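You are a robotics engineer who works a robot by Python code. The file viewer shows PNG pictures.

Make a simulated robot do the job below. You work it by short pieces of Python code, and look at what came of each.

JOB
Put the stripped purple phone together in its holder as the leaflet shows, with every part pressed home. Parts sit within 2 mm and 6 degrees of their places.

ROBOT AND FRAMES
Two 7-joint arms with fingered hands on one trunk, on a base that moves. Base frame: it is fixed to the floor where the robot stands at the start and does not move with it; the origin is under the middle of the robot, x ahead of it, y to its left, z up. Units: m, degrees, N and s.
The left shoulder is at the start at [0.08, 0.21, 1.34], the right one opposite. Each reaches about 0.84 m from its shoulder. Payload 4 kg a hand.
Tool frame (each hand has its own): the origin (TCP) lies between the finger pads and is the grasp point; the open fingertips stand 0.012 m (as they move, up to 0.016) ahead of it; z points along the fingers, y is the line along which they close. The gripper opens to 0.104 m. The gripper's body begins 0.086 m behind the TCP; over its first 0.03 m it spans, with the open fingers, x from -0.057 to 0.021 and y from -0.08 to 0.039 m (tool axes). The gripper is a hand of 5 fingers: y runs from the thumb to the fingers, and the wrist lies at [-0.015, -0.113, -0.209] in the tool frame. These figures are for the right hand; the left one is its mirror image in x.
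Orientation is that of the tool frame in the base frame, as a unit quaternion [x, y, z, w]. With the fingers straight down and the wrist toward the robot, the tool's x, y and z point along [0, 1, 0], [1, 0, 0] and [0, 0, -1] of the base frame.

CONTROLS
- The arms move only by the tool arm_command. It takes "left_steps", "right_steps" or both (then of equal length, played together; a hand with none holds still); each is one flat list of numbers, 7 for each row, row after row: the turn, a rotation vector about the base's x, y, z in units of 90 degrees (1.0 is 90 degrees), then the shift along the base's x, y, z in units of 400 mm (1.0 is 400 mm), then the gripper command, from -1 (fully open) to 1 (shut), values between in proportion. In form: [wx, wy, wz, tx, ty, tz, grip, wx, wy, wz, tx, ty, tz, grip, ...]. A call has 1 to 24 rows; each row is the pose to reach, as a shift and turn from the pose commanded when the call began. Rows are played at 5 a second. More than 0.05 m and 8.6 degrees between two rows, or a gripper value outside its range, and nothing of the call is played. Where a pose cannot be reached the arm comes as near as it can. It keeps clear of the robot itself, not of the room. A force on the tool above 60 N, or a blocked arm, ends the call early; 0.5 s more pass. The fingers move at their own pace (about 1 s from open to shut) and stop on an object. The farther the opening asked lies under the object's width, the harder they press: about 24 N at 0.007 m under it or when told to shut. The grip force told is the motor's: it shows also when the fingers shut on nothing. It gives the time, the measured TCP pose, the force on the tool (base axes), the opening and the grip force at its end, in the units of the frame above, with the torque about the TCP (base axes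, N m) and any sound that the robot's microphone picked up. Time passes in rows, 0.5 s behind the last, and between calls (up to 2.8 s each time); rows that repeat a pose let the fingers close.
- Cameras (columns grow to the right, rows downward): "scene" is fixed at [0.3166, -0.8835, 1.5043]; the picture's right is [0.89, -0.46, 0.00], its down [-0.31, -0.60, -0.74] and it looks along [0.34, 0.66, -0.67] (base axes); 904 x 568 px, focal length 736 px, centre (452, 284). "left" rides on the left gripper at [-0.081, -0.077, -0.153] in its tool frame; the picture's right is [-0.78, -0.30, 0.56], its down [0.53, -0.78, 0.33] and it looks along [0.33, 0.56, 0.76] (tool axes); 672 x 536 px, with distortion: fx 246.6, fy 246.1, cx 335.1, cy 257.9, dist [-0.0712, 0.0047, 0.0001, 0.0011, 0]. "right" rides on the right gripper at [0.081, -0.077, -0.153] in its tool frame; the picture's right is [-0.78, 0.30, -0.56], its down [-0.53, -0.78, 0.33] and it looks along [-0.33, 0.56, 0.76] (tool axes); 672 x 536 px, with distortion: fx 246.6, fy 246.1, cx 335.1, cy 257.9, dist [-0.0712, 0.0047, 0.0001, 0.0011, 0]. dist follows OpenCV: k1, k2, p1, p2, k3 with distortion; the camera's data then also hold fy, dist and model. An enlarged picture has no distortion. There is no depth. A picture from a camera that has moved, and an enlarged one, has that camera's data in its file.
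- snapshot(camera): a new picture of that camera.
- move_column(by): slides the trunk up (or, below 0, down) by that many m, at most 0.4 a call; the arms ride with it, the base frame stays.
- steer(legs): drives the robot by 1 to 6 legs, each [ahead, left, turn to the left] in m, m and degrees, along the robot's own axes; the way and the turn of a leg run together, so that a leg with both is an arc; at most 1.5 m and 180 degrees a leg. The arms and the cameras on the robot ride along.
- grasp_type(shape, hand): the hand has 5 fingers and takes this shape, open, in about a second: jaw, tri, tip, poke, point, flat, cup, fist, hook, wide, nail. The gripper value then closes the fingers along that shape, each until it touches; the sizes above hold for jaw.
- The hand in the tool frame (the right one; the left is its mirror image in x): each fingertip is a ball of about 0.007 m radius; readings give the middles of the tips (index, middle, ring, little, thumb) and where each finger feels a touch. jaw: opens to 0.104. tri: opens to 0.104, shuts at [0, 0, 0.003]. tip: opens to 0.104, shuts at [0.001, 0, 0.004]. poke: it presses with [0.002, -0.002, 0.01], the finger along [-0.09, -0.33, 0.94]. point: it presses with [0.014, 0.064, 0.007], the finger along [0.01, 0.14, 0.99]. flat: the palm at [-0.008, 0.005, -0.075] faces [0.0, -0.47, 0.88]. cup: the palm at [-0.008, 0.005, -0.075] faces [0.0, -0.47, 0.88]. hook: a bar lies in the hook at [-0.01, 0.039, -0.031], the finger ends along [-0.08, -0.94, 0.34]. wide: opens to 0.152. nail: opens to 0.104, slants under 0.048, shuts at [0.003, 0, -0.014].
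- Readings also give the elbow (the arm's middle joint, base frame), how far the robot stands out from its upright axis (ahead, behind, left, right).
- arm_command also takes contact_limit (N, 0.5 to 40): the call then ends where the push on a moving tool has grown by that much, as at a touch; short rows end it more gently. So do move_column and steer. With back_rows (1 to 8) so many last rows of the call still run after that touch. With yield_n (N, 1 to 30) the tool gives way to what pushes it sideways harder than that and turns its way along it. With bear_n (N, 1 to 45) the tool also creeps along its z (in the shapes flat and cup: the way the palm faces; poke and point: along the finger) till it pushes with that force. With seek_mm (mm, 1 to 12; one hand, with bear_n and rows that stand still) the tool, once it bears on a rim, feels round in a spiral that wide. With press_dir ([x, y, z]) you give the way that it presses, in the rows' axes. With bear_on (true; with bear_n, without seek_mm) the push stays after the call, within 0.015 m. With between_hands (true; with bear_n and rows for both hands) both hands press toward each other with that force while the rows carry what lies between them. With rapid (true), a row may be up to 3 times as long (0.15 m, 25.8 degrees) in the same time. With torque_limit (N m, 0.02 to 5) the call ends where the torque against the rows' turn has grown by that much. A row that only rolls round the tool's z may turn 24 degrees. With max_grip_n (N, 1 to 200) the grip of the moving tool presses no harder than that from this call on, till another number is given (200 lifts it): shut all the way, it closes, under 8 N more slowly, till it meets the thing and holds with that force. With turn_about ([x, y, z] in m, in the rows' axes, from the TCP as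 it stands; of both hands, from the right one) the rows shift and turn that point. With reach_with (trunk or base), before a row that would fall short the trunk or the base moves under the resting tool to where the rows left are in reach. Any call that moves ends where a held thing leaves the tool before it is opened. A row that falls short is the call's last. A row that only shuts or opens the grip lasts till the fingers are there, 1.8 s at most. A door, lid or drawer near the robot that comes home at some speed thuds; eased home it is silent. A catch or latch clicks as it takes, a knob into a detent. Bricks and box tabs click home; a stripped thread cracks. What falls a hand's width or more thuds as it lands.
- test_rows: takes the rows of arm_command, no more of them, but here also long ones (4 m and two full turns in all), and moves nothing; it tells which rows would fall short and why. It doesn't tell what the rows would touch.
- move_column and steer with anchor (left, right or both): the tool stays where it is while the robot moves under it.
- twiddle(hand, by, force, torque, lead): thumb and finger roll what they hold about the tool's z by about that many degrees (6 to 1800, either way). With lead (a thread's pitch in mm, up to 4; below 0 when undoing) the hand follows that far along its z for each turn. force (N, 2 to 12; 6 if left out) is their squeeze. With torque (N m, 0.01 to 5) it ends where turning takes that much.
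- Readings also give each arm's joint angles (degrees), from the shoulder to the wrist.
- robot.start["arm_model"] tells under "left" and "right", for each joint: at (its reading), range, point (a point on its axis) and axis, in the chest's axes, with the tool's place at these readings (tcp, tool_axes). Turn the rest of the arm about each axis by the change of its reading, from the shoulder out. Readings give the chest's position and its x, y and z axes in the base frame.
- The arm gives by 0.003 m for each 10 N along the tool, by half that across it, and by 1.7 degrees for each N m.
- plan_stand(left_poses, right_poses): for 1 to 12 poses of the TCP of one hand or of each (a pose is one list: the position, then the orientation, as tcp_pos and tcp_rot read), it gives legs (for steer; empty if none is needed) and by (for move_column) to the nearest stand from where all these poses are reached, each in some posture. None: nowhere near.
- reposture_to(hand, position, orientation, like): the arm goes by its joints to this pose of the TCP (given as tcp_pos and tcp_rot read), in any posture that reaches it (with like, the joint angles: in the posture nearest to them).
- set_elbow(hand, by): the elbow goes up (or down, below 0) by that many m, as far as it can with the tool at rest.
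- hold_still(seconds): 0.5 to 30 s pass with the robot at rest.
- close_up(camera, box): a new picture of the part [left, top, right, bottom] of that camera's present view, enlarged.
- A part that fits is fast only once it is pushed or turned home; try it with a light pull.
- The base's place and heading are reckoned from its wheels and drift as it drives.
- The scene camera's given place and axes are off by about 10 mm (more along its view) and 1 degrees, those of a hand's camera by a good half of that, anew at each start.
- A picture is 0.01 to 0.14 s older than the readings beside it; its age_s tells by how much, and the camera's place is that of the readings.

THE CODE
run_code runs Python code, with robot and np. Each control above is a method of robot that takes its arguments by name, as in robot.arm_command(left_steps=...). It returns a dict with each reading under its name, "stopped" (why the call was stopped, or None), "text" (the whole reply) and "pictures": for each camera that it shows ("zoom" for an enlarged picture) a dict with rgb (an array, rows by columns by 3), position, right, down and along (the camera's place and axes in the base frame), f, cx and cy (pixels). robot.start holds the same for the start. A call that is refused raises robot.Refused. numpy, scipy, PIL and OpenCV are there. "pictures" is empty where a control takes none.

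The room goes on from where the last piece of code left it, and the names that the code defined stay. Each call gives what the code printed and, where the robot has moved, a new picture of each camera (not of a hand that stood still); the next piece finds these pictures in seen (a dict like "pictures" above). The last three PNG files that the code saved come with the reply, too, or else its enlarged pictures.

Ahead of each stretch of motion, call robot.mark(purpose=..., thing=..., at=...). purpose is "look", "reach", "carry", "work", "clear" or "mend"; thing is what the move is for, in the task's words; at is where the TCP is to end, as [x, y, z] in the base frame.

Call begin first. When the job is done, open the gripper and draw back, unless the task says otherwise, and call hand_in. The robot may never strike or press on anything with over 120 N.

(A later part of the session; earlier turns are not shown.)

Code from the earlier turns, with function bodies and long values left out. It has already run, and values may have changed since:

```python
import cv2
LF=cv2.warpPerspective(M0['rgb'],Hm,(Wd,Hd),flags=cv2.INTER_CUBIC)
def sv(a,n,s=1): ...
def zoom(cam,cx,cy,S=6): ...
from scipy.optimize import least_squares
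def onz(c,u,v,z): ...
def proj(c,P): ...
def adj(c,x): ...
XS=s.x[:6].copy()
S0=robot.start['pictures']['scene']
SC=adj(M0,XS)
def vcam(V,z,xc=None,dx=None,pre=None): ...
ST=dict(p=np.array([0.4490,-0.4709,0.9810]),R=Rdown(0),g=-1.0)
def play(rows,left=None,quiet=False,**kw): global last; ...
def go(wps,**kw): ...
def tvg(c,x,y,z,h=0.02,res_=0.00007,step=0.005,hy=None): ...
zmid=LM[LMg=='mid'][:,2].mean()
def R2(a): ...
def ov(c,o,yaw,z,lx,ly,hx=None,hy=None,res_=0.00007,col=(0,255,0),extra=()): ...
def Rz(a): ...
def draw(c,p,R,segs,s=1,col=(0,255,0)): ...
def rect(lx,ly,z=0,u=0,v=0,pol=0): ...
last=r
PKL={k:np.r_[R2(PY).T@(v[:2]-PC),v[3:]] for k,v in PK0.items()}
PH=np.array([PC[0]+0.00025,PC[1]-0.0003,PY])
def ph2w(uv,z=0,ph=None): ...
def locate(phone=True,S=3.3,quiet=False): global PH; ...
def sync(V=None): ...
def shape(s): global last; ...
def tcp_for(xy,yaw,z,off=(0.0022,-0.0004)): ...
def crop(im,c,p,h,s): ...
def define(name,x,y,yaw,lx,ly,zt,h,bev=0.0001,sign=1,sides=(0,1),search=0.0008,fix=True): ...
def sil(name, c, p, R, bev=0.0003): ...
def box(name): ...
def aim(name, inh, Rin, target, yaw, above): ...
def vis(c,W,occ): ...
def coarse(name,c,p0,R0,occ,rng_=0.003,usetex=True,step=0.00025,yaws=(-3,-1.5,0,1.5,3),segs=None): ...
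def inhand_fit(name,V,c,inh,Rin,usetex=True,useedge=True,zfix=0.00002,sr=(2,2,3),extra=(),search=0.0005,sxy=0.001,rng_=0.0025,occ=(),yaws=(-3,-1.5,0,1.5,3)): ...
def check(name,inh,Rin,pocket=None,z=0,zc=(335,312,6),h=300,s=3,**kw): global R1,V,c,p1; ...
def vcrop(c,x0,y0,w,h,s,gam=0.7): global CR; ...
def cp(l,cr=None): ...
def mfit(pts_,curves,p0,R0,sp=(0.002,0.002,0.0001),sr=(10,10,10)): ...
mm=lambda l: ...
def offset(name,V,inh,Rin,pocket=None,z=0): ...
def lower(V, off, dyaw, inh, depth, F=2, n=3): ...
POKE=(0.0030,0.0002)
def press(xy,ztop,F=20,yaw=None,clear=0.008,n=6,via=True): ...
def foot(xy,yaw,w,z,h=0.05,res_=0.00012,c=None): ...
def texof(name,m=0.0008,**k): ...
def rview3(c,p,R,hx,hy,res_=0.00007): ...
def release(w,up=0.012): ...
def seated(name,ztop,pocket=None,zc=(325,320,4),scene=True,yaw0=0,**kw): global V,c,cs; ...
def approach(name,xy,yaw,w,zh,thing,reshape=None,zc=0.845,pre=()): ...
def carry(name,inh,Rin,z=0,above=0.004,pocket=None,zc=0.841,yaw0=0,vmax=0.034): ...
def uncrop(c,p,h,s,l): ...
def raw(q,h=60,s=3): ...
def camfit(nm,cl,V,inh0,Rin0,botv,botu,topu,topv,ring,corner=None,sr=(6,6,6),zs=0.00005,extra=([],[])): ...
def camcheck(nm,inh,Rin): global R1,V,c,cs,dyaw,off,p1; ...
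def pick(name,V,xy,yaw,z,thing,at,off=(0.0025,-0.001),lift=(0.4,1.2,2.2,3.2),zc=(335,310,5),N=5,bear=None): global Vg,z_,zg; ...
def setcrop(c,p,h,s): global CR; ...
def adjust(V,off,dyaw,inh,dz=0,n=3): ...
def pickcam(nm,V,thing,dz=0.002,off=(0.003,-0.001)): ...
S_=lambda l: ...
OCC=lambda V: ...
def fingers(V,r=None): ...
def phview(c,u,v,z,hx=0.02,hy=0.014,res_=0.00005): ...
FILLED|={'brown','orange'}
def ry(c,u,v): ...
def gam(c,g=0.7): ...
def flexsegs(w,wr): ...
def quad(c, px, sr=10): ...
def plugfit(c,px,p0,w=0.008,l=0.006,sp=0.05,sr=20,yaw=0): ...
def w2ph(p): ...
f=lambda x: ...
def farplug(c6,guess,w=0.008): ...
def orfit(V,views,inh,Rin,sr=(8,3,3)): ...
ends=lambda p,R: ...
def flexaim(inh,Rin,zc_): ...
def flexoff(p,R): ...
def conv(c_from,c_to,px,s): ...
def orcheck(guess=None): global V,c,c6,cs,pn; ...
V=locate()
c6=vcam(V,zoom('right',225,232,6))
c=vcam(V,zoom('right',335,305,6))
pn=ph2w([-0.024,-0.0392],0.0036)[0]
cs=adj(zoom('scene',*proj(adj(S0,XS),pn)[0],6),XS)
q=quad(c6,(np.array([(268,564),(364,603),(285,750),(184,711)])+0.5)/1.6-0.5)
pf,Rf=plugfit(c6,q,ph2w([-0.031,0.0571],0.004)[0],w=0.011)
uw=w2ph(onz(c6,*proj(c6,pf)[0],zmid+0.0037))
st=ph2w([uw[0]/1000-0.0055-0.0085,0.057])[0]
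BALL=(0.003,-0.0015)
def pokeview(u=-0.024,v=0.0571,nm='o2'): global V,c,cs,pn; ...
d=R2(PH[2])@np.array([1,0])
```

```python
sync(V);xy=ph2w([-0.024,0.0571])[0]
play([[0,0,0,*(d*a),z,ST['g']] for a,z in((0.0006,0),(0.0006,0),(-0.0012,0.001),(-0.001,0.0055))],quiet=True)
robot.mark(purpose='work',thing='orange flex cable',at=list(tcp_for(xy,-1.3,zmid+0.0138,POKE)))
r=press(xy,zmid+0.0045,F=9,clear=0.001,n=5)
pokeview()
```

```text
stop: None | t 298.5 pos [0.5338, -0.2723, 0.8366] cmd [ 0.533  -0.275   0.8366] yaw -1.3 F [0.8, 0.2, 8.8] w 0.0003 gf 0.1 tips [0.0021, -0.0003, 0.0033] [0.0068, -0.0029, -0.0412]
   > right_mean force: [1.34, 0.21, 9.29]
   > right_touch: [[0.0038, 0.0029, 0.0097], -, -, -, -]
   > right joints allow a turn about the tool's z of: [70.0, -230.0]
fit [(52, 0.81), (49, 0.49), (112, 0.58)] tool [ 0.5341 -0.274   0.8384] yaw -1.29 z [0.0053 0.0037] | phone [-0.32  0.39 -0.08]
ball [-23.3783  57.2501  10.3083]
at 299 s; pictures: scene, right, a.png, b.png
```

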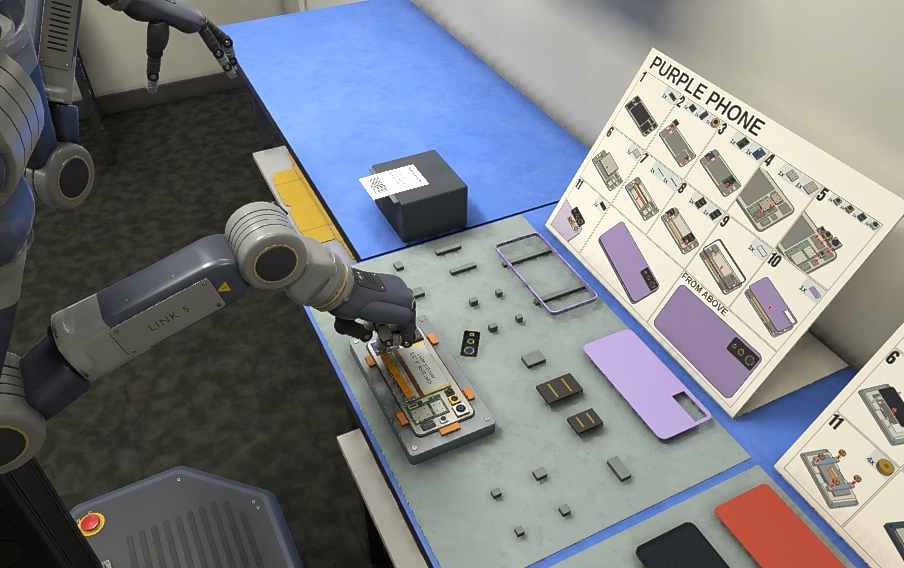

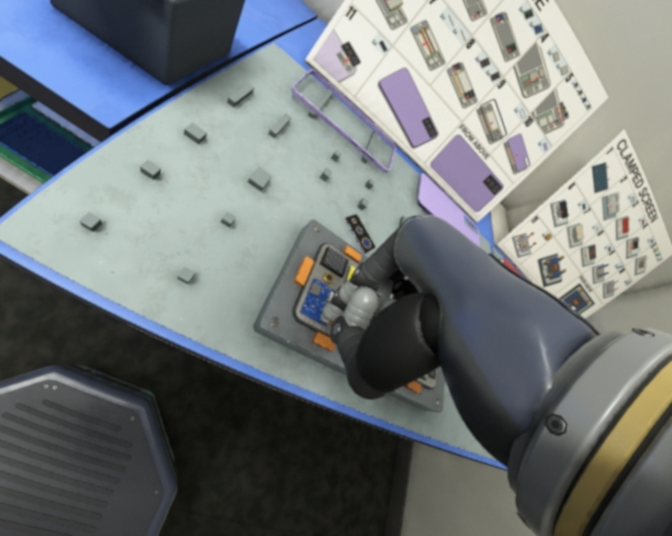

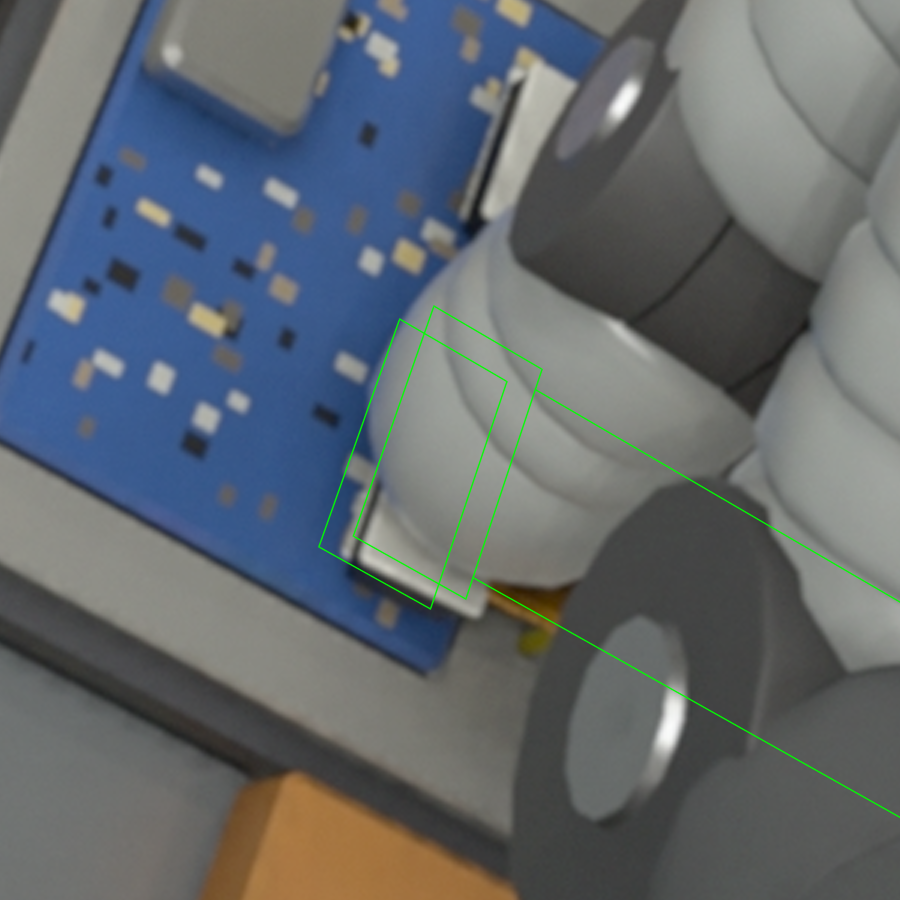

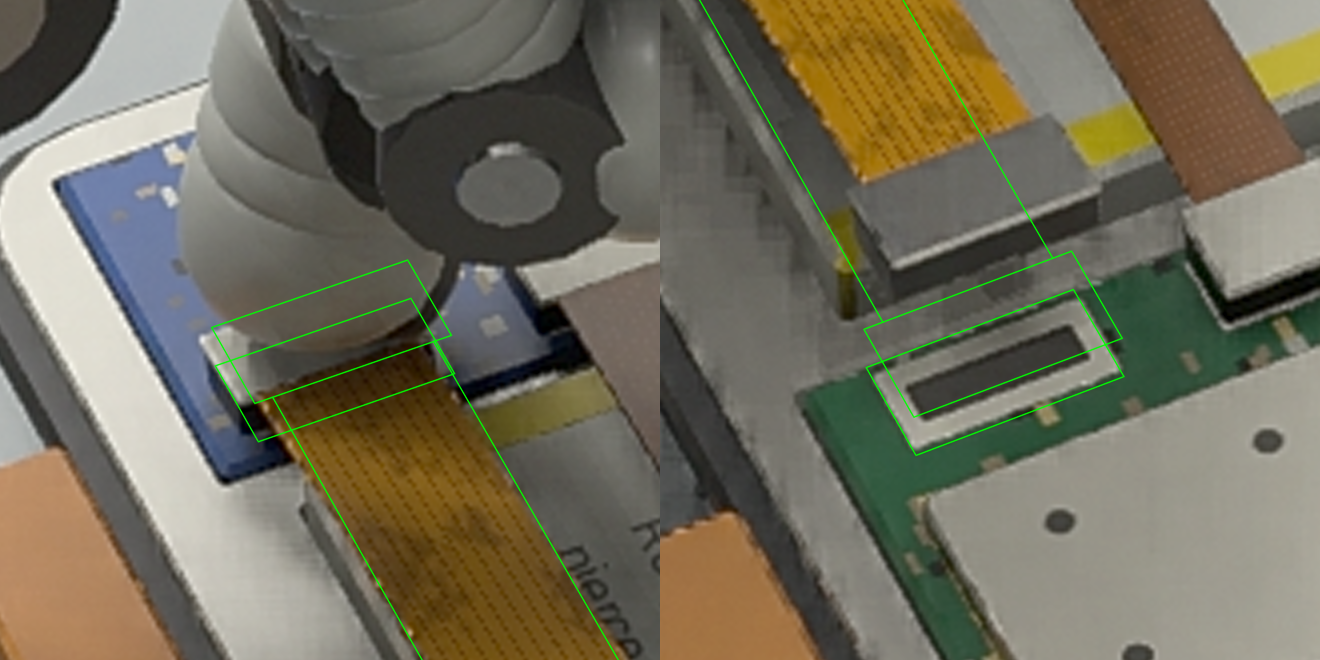

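```python
sync(V);ST['p'][2]-=0.0043
xy=ph2w([-0.024,-0.0382])[0];PK2=(0.004,0.002)
robot.mark(purpose='work',thing='orange flex cable',at=list(tcp_for(xy,-1.3,zmid+0.0138,PK2)))
play([[0,0,0,0,0,z,ST['g']] for z in(0.002,0.0036,0.0045,0.0052,0.006,0.008,0.013)],quiet=True)
go([(tcp_for(xy,-1.3,0.847,PK2),None,None),(tcp_for(xy,-1.3,zmid+0.0048+0.0102+0.003,PK2),None,None)],vmax=0.026)
V=locate();c6=vcam(V,zoom('right',225,232,6));c=vcam(V,zoom('right',325,305,6))
sv(draw(c6,ph2w([-0.024,0.0571],0.0038)[0],Rz(PH[2]),rect(0.011,0.006),1.4),'a.png')
pn=ph2w([-0.024,-0.0392],0.0036)[0];cs=adj(zoom('scene',*proj(adj(S0,XS),pn)[0],6),XS)
sv(np.hstack([crop(draw(gam(c),pn,Rz(PH[2]),box('o1'),4),c,pn,350,4),crop(draw(gam(cs),pn,Rz(PH[2]),box('o1'),5),cs,pn,350,5)]),'b.png')
print('ball',w2ph(V['p']+V['R'].apply(last['right_fingertips'][0])))
```

```text
stop: None | t 302.0 pos [0.5249, -0.371, 0.8432] cmd [ 0.5289 -0.3713  0.8428] yaw -1.4 F [-0.7, 0.9, -0.2] w 0.0003 gf 0.0 tips [0.0029, -0.0001, 0.0038] [0.0068, -0.0029, -0.0412]
   > right joints allow a turn about the tool's z of: [90.0, -80.0]
fit [(66, 0.72), (131, 0.38), (55, 0.28)] tool [ 0.5272 -0.3723  0.8417] yaw -1.29 z [-0.0015  0.0027] | phone [-0.27  0.21 -0.08]
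ball [-27.825  -40.1767  13.1091]
at 302 s; pictures: scene, right, a.png, b.png
```

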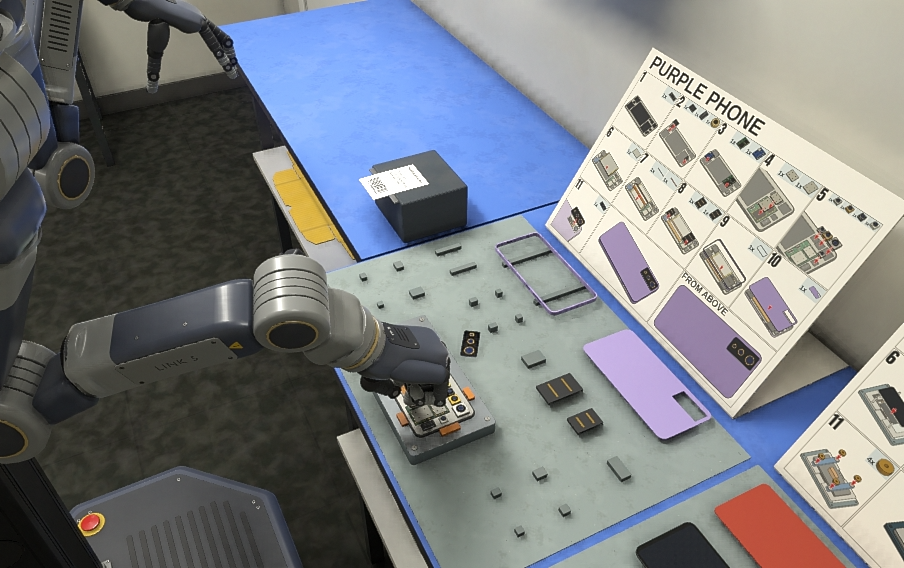

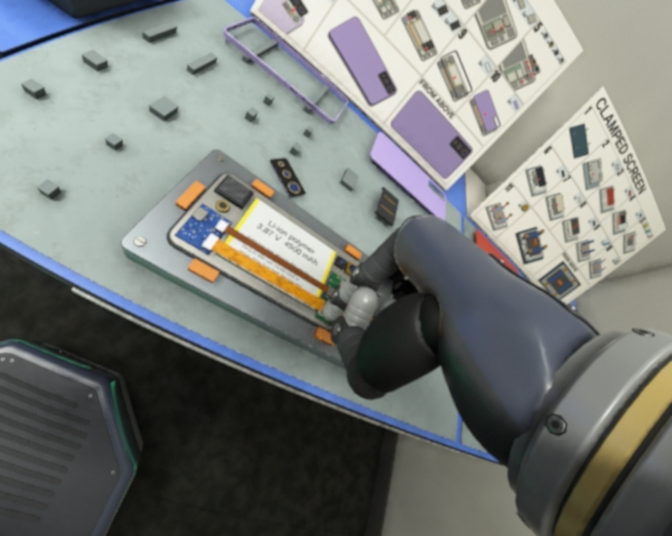

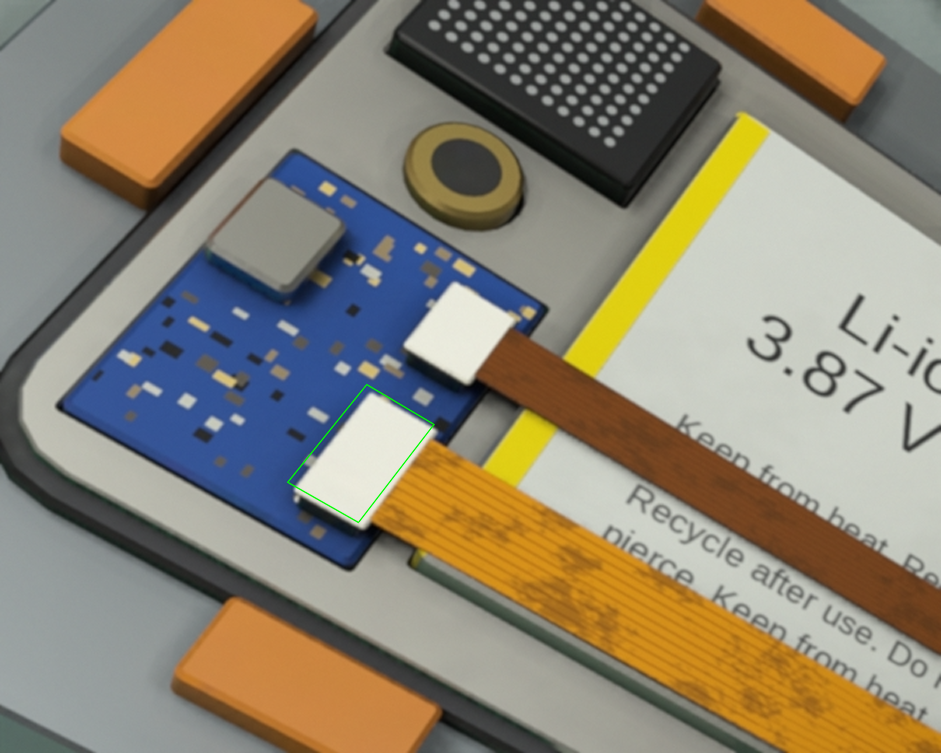

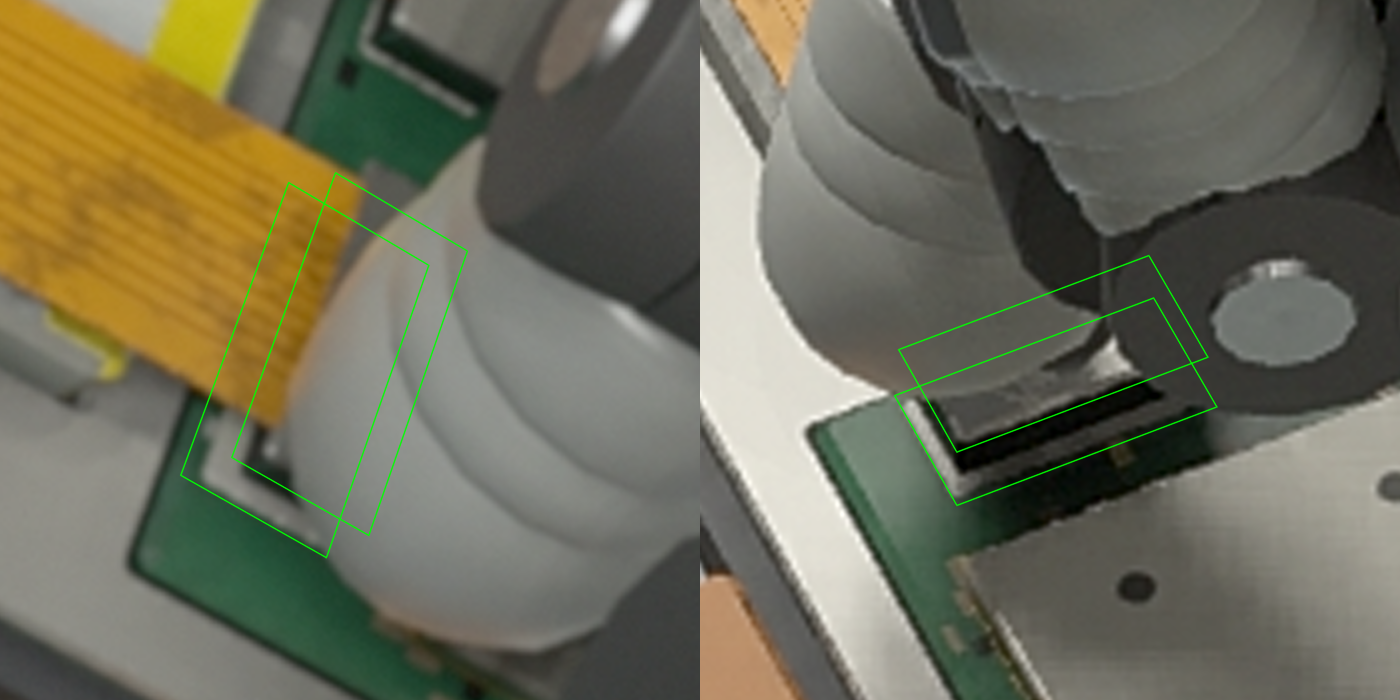

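```python
sync(V);dd=R2(PH[2])@np.array([0.0028,0.0017])
p0=V['p'].copy()
r=play([[0,0,0,*dd,-0.0003,ST['g']],[0,0,0,*dd,-0.0012,ST['g']]]+[[0,0,0,*dd,-0.003,ST['g']]]*5,bear_n=8,press_dir=[0,0,-1])
V=locate();c6=vcam(V,zoom('right',225,232,6));c=vcam(V,zoom('right',325,305,6))
sv(draw(c6,ph2w([-0.024,0.0571],0.0036)[0],Rz(PH[2]),rect(0.011,0.006),1.4),'a.png')
pn=ph2w([-0.024,-0.0392],0.0036)[0];cs=adj(zoom('scene',*proj(adj(S0,XS),pn)[0],6),XS)
sv(np.hstack([crop(draw(gam(c),pn,Rz(PH[2]),box('o1'),4),c,pn,350,4),crop(draw(gam(cs),pn,Rz(PH[2]),box('o1'),5),cs,pn,350,5)]),'b.png')
print('ball',w2ph(V['p']+V['R'].apply(last['right_fingertips'][0])))
```

```text
stop: None | t 303.9 pos [0.5303, -0.3685, 0.8382] cmd [ 0.53   -0.3707  0.8382] yaw -1.2 F [-0.6, -0.4, 8.3] w 0.0003 gf 0.0 tips [0.0035, -0.0022, 0.002] [0.0063, -0.0037, -0.0413]
   > right_mean force: [-0.24, -0.31, 8.59]
   > right_touch: [[0.0055, 0.0014, 0.0101], -, -, -, -]
   > right joints allow a turn about the tool's z of: [90.0, -220.0]
   > heard: snap
fit [(66, 0.93), (94, 0.4), (53, 0.39)] tool [ 0.531  -0.3705  0.8372] yaw -1.25 z [0.0047 0.0022] | phone [-0.2   0.12 -0.07]
ball [-26.1783 -37.5677  10.4446]
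at 304 s; pictures: scene, right, a.png, b.png
```

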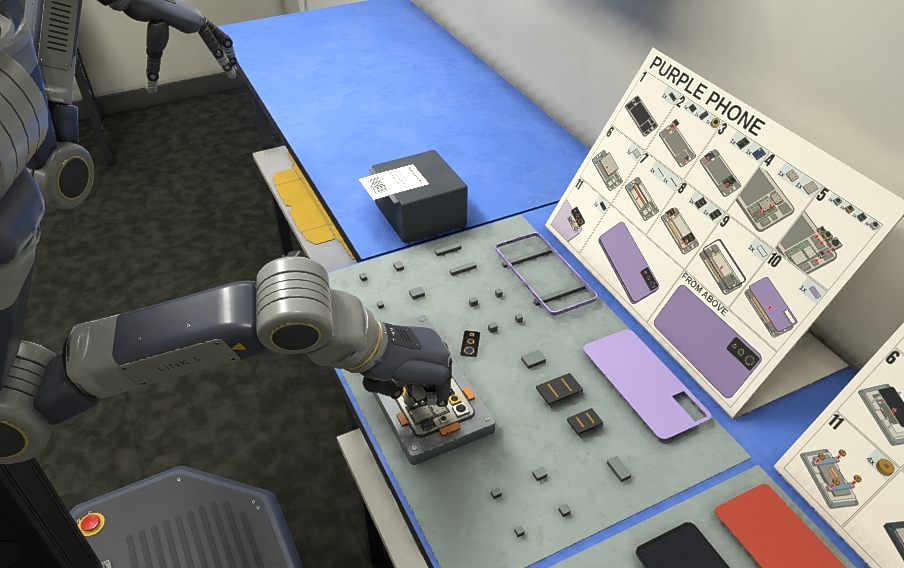

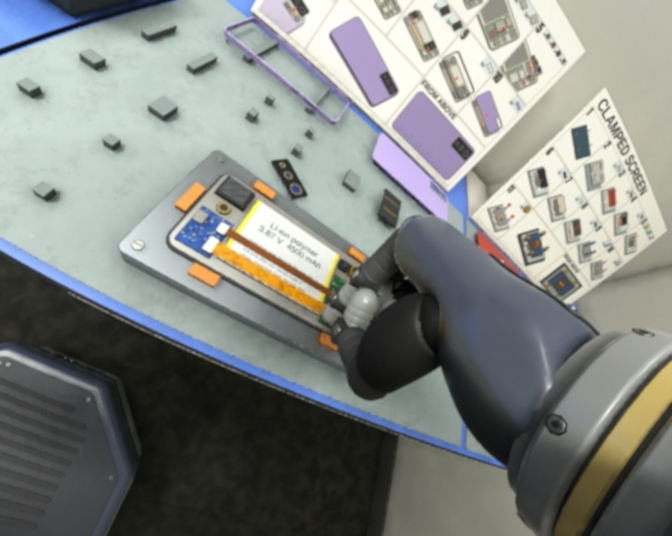

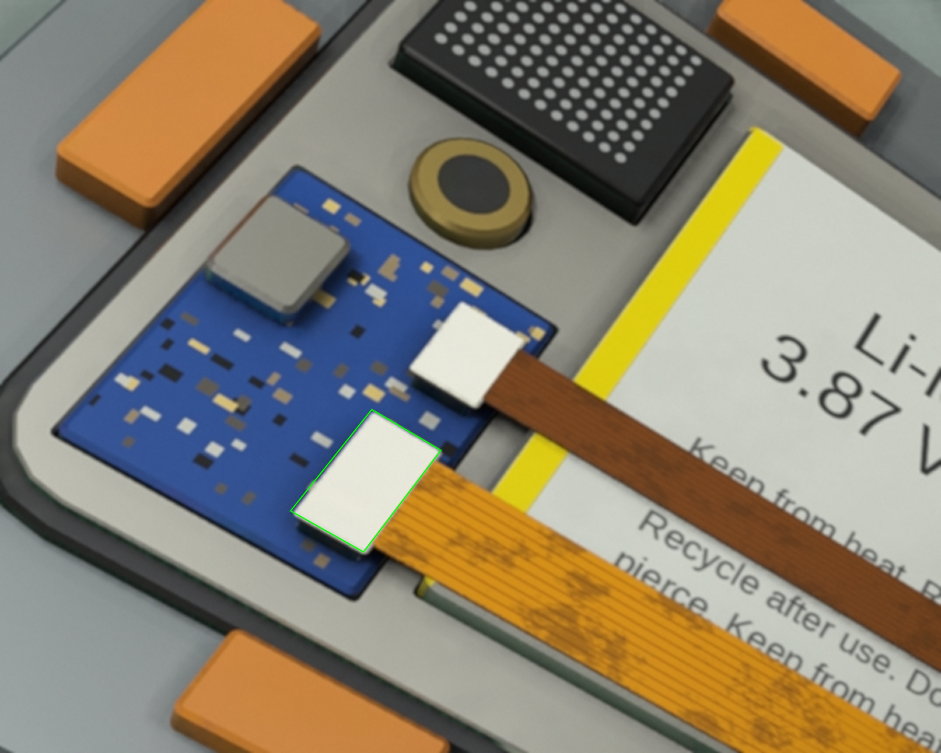

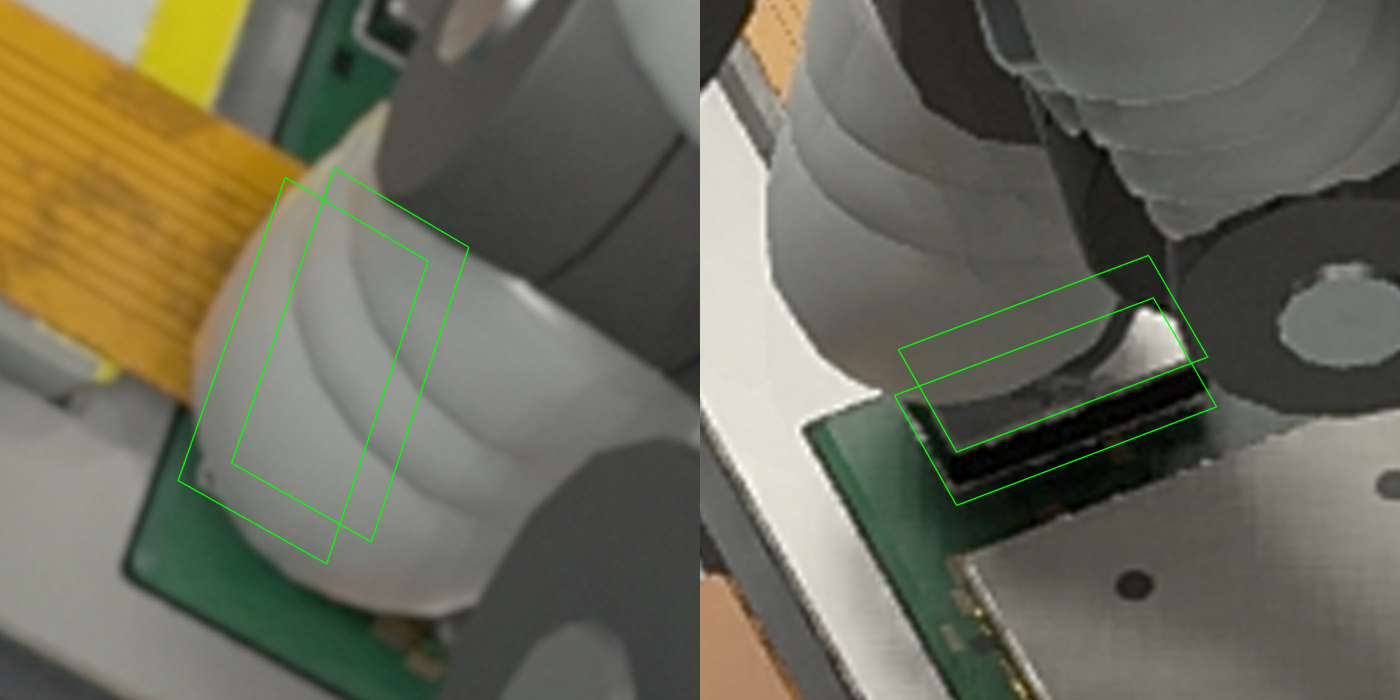

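```python
c6_or=c6;PH_or=PH.copy()
zc_=zmid-0.0113
sv(tvg(gam(SC,0.6),0.707,-0.443,zc_,h=0.035,res_=0.00008,step=0.005,hy=0.055),'a.png')
im=LF[int(470/0.55):int(650/0.55),int(670/0.55):int(975/0.55)];sv(cv2.resize(im,None,fx=2.6,fy=2.6,interpolation=cv2.INTER_CUBIC),'b.png')
im=LF[int(455/0.55):int(660/0.55),int(990/0.55):int(1295/0.55)];sv(cv2.resize(im,None,fx=2.6,fy=2.6,interpolation=cv2.INTER_CUBIC),'c.png')
```

```text
at 304 s; pictures: a.png, b.png, c.png
```

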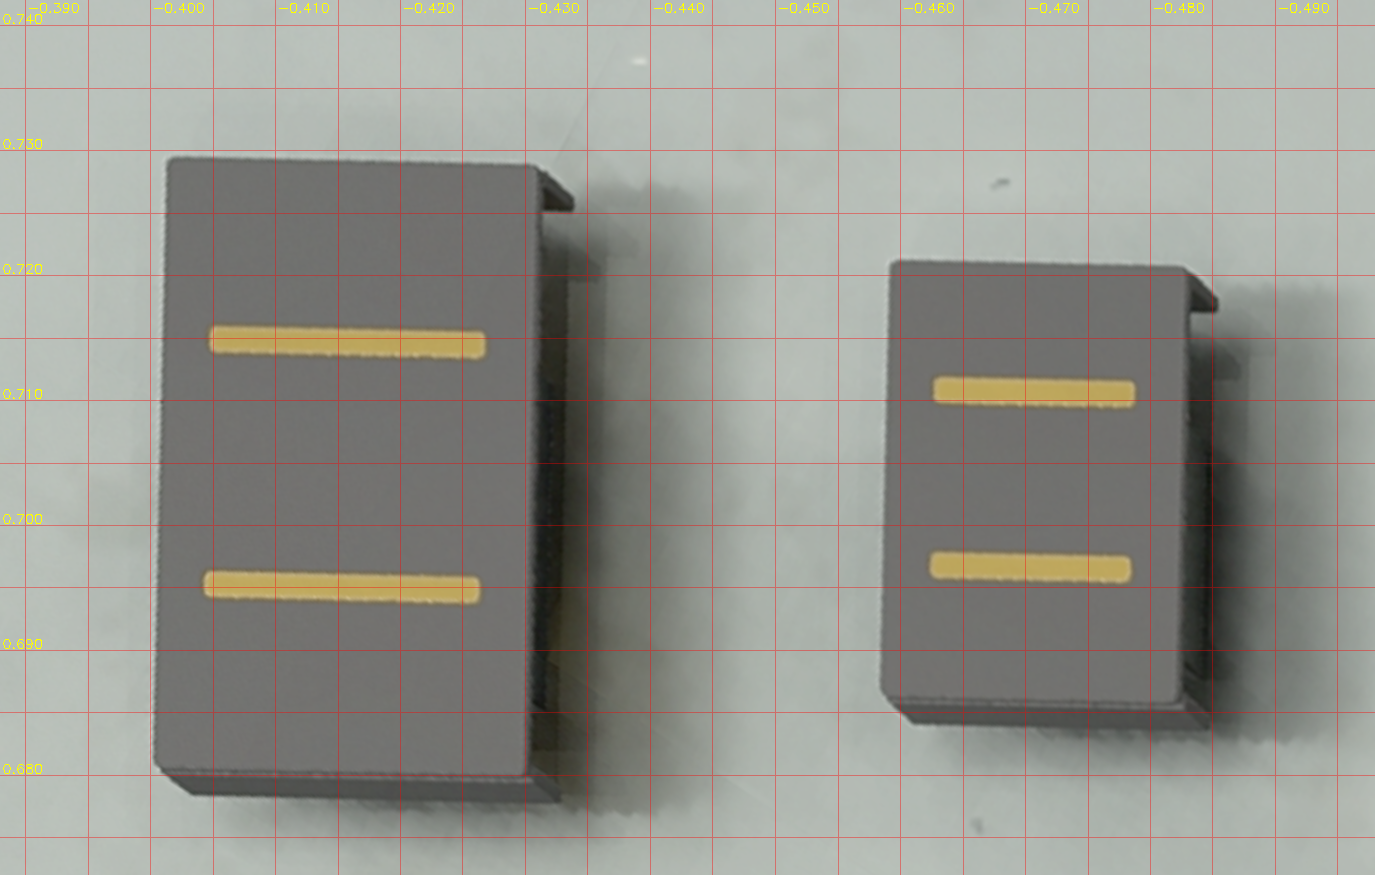

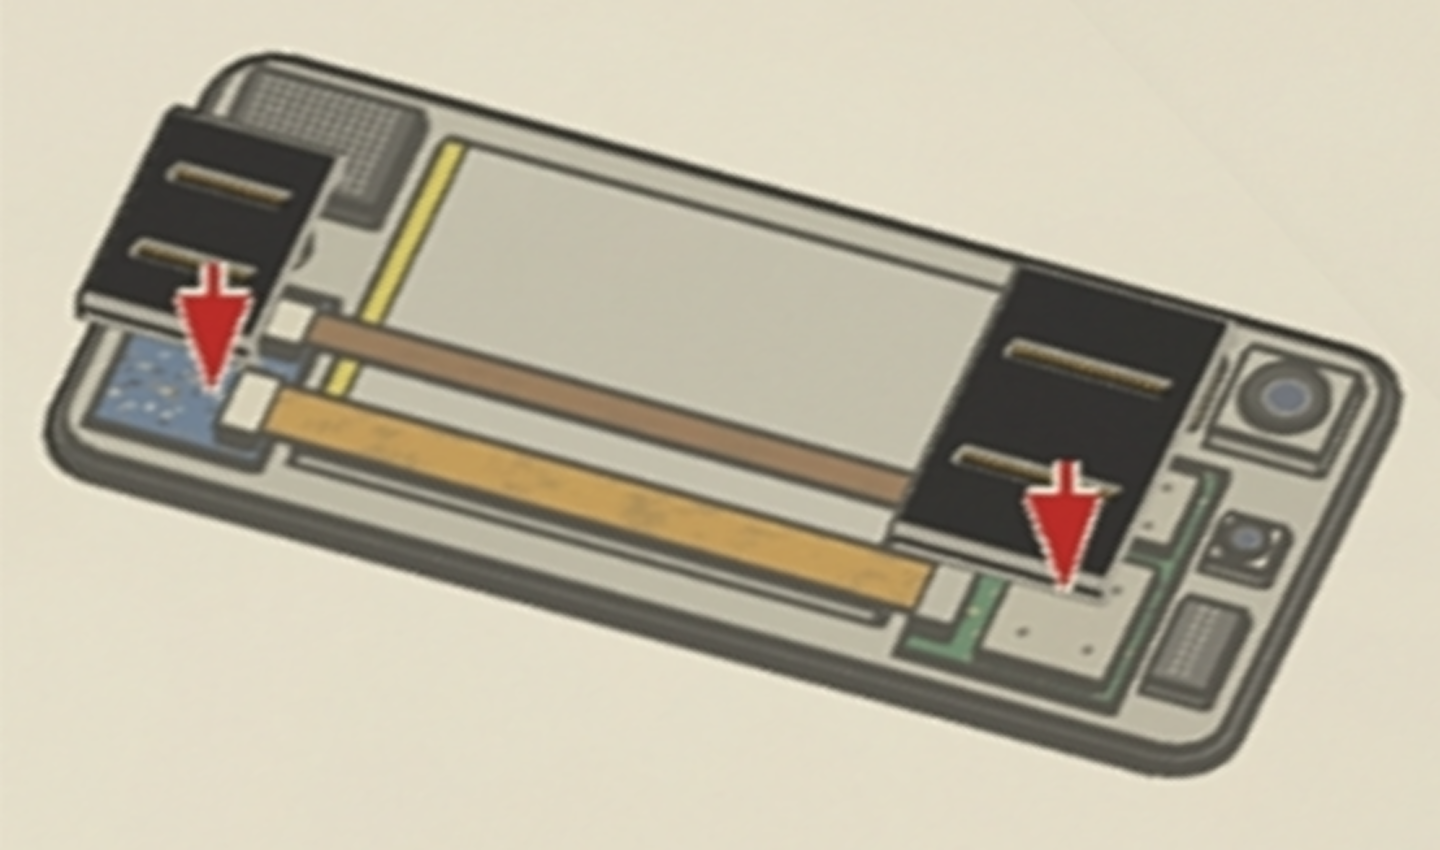

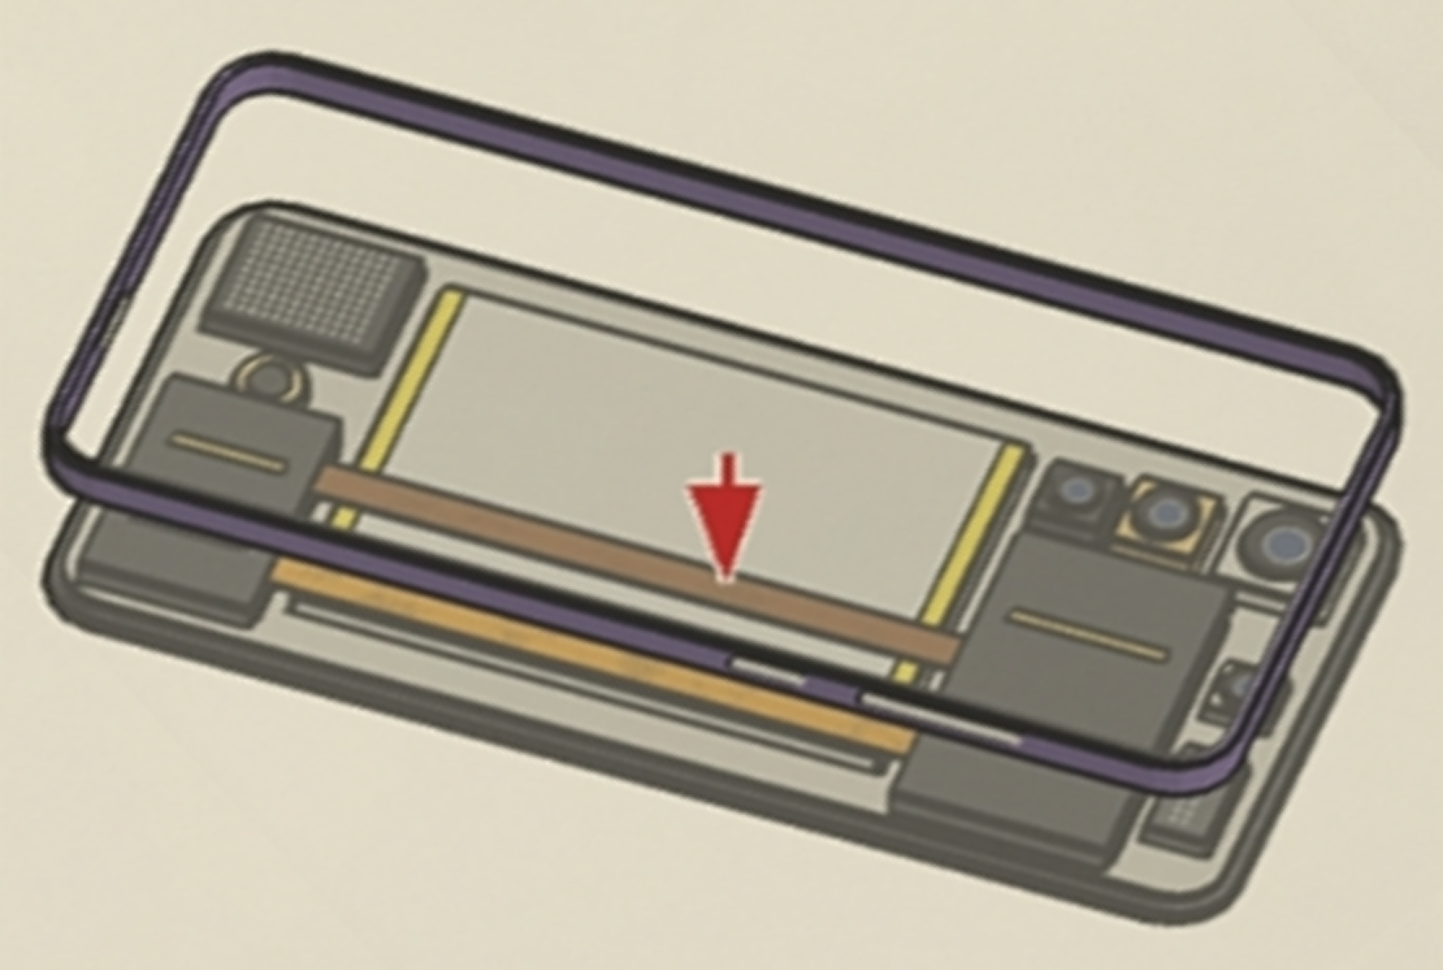

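```python
P9=cv2.resize(LF[int(455/0.55):int(660/0.55),int(990/0.55):int(1295/0.55)],None,fx=2.6,fy=2.6,interpolation=cv2.INTER_CUBIC)
# (u,v,z) mm -> px
pts=[((23.03,-40.4,4.1),(1078,490)),((23.03,-52.88,4.2),(1166,513)),((23.03,-69.37,4.6),(1285,545)),((6,65,1.5),(270,382)),((22.5,65,2.5),(315,287))]
lines=[((1,0,-9,3.6),[(330,482),(640,566),(940,647)]),((1,0,-24,3.6),[(520,634),(700,683)]),((0,1,47.8,3.35),[(450,300),(372,460),(343,520)]),((0,1,-30.7,3.35),[(1012,455),(935,612),(905,672)])]
def mk(x):
    s,az,el,ro,a,b=x;ca,sa=np.cos(az),np.sin(az)
    r=np.array([-sa,-ca,0]);f=np.array([ca,-sa,0]);up=f*np.sin(el)+np.array([0,0,1])*np.cos(el)
    M=np.array([r,-up]);M=np.array([[np.cos(ro),-np.sin(ro)],[np.sin(ro),np.cos(ro)]])@M;return s*M,np.array([a,b])
def inv(x,px,z):
    M,t=mk(x);return np.linalg.solve(M[:,:2],np.array(px)-t-M[:,2]*z)
def f(x):
    r=[inv(x,px,P[2])-P[:2] for P,px in pts]
    for (a,b,c_,z),L in lines: r+=[[inv(x,px,z)@[a,b]-c_] for px in L]
    return np.r_[np.concatenate(r),x[3]/0.003]
s=least_squares(f,[7.5,-0.35,0.9,0,720,560]);print(s.x,np.degrees(s.x[1:4]),np.round(s.fun,2));X9=s.x
for z in(4.0,4.3,4.6):
    print(z,'big',inv(X9,(1089,635),z),'small',inv(X9,(229.5,453),z))
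def rect9(im,x,z,u0,v0,hu,hv,r_=0.06):
    M,t=mk(x);U,W=np.meshgrid(np.arange(u0+hu,u0-hu,-r_),np.arange(v0+hv,v0-hv,-r_),indexing='ij');q=M[:,0,None,None]*U+M[:,1,None,None]*W+(M[:,2]*z+t)[:,None,None]
    return cv2.remap(im,q[0].astype(np.float32),q[1].astype(np.float32),cv2.INTER_CUBIC)
out=[]
for (u0,v0,lx,ly,du,l) in((-16.48,64.99,35,24,7,16),(-10.95,-50.89,49,30,9.8,22)):
    im=rect9(P9,X9,4.3,u0,v0,30,20);px=lambda u,v:(int((20-v)/0.06),int((30-u)/0.06))
    cv2.rectangle(im,px(lx/2,ly/2),px(-lx/2,-ly/2),(0,255,0),1)
    for sg in(1,-1): cv2.rectangle(im,px(sg*du+1,l/2),px(sg*du-1,-l/2),(255,0,0),1)
    out.append(im)
sv(np.hstack(out),'a.png')
```

```text
[  7.6675  -0.3511   0.8691  -0.0002 723.5968 554.0362] [-20.1181  49.7961  -0.0087] [-0.13 -0.44  0.05 -0.11 -0.06 -0.19  0.06  0.22  0.02 -0.01  0.05  0.48  0.94 -0.81 -0.59 -0.35 -0.19 -0.16  0.22  0.43  0.58 -0.05]
4.0 big [  0.2257 -50.6683] small [-9.1259 65.2826]
4.3 big [ -0.0124 -50.7556] small [-9.364  65.1954]
4.6 big [ -0.2505 -50.8428] small [-9.6021 65.1082]
at 304 s; pictures: a.png
```

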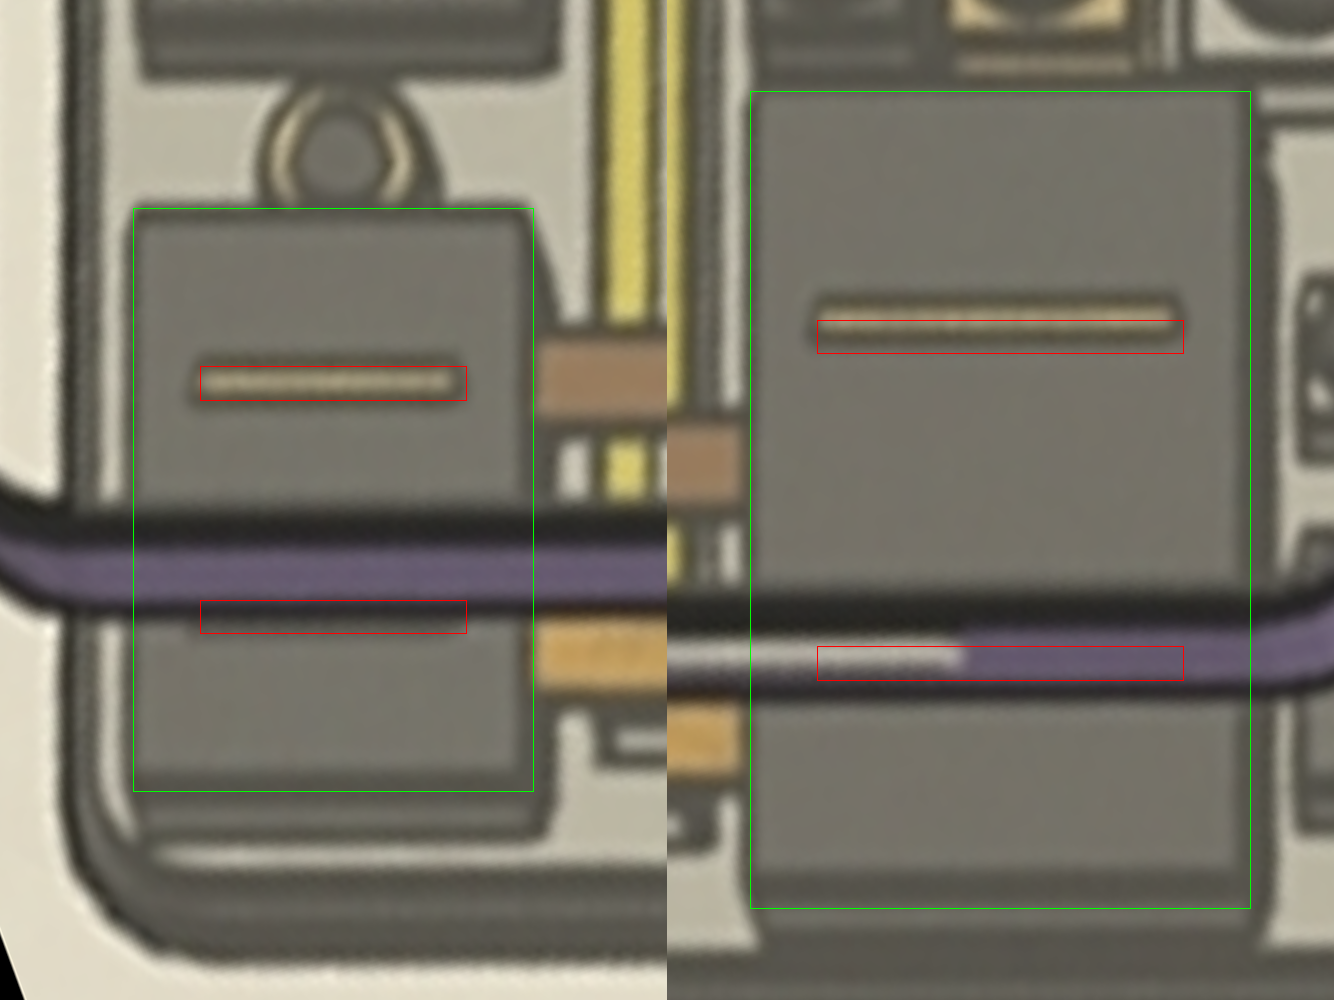

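```python
B_=define('covB',0.7046,-0.4157,-1.2,0.049,0.030,zc_,0.0042,sides=(0,1))
S_=define('covS',0.7033,-0.4709,-1.2,0.035,0.024,zc_,0.0042,sides=(0,1))
PKL['covB']=(-0.0103,-0.0508,0.049,0.030);PKL['covS']=(-0.01645,0.0650,0.035,0.024);FILLED|={'covB','covS'}
sv(np.hstack([ov(SC,q['p'],q['yaw'],zc_,q['lx'],q['ly'],hx=0.03,hy=0.02,res_=0.00007) for q in (B_,S_)]),'b.png')
sync(V);ST['p'][2]-=0.004
approach('covB',B_['p'][:2],B_['yaw'],0.0475,zc_-0.0071+0.003,'large cover',reshape='nail',zc=0.852)
V=locate();c=vcam(V,zoom('right',330,315,3.4));print(last['right_fingertips'])
sv(draw(gam(c),B_['p'],Rz(B_['yaw']),box('covB'),1.7),'a.png')
cs=adj(zoom('scene',*proj(adj(S0,XS),ph2w([-0.016,0.05])[0])[0],6),XS)
sv(np.hstack([phview(cc,-0.016,0.06,zmid+0.0036) for cc in (c6_or,cs)]),'c.png')
```

```text
covB [ 704.83 -415.62   -1.26   48.8    29.8 ] 0.017
covS [ 703.63 -470.63   -1.29   34.8    23.8 ] 0.004
stop: None | t 309.1 pos [0.7057, -0.4176, 0.8089] cmd [ 0.7052 -0.4178  0.8094] yaw -1.3 F [-0.3, 0.3, -0.1] w 0.0511 gf 5.9 tips [0.0013, 0.0295, -0.0118] [-0.0006, -0.0315, -0.013]
   > right joints allow a turn about the tool's z of: [130.0, -90.0]
fit [(42, 0.24), (11, 3.04), (92, 0.28)] tool [ 0.7062 -0.4188  0.8091] yaw -1.36 z [-0.0007  0.0005] | phone [-0.24  0.36 -0.04]
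[[0.0013, 0.0295, -0.0118], [-0.0092, -0.0038, -0.0481], [-0.0251, -0.0074, -0.057], [-0.036, -0.0084, -0.0627], [-0.0006, -0.0315, -0.013]]
at 309 s; pictures: scene, right, b.png, a.png, c.png
```

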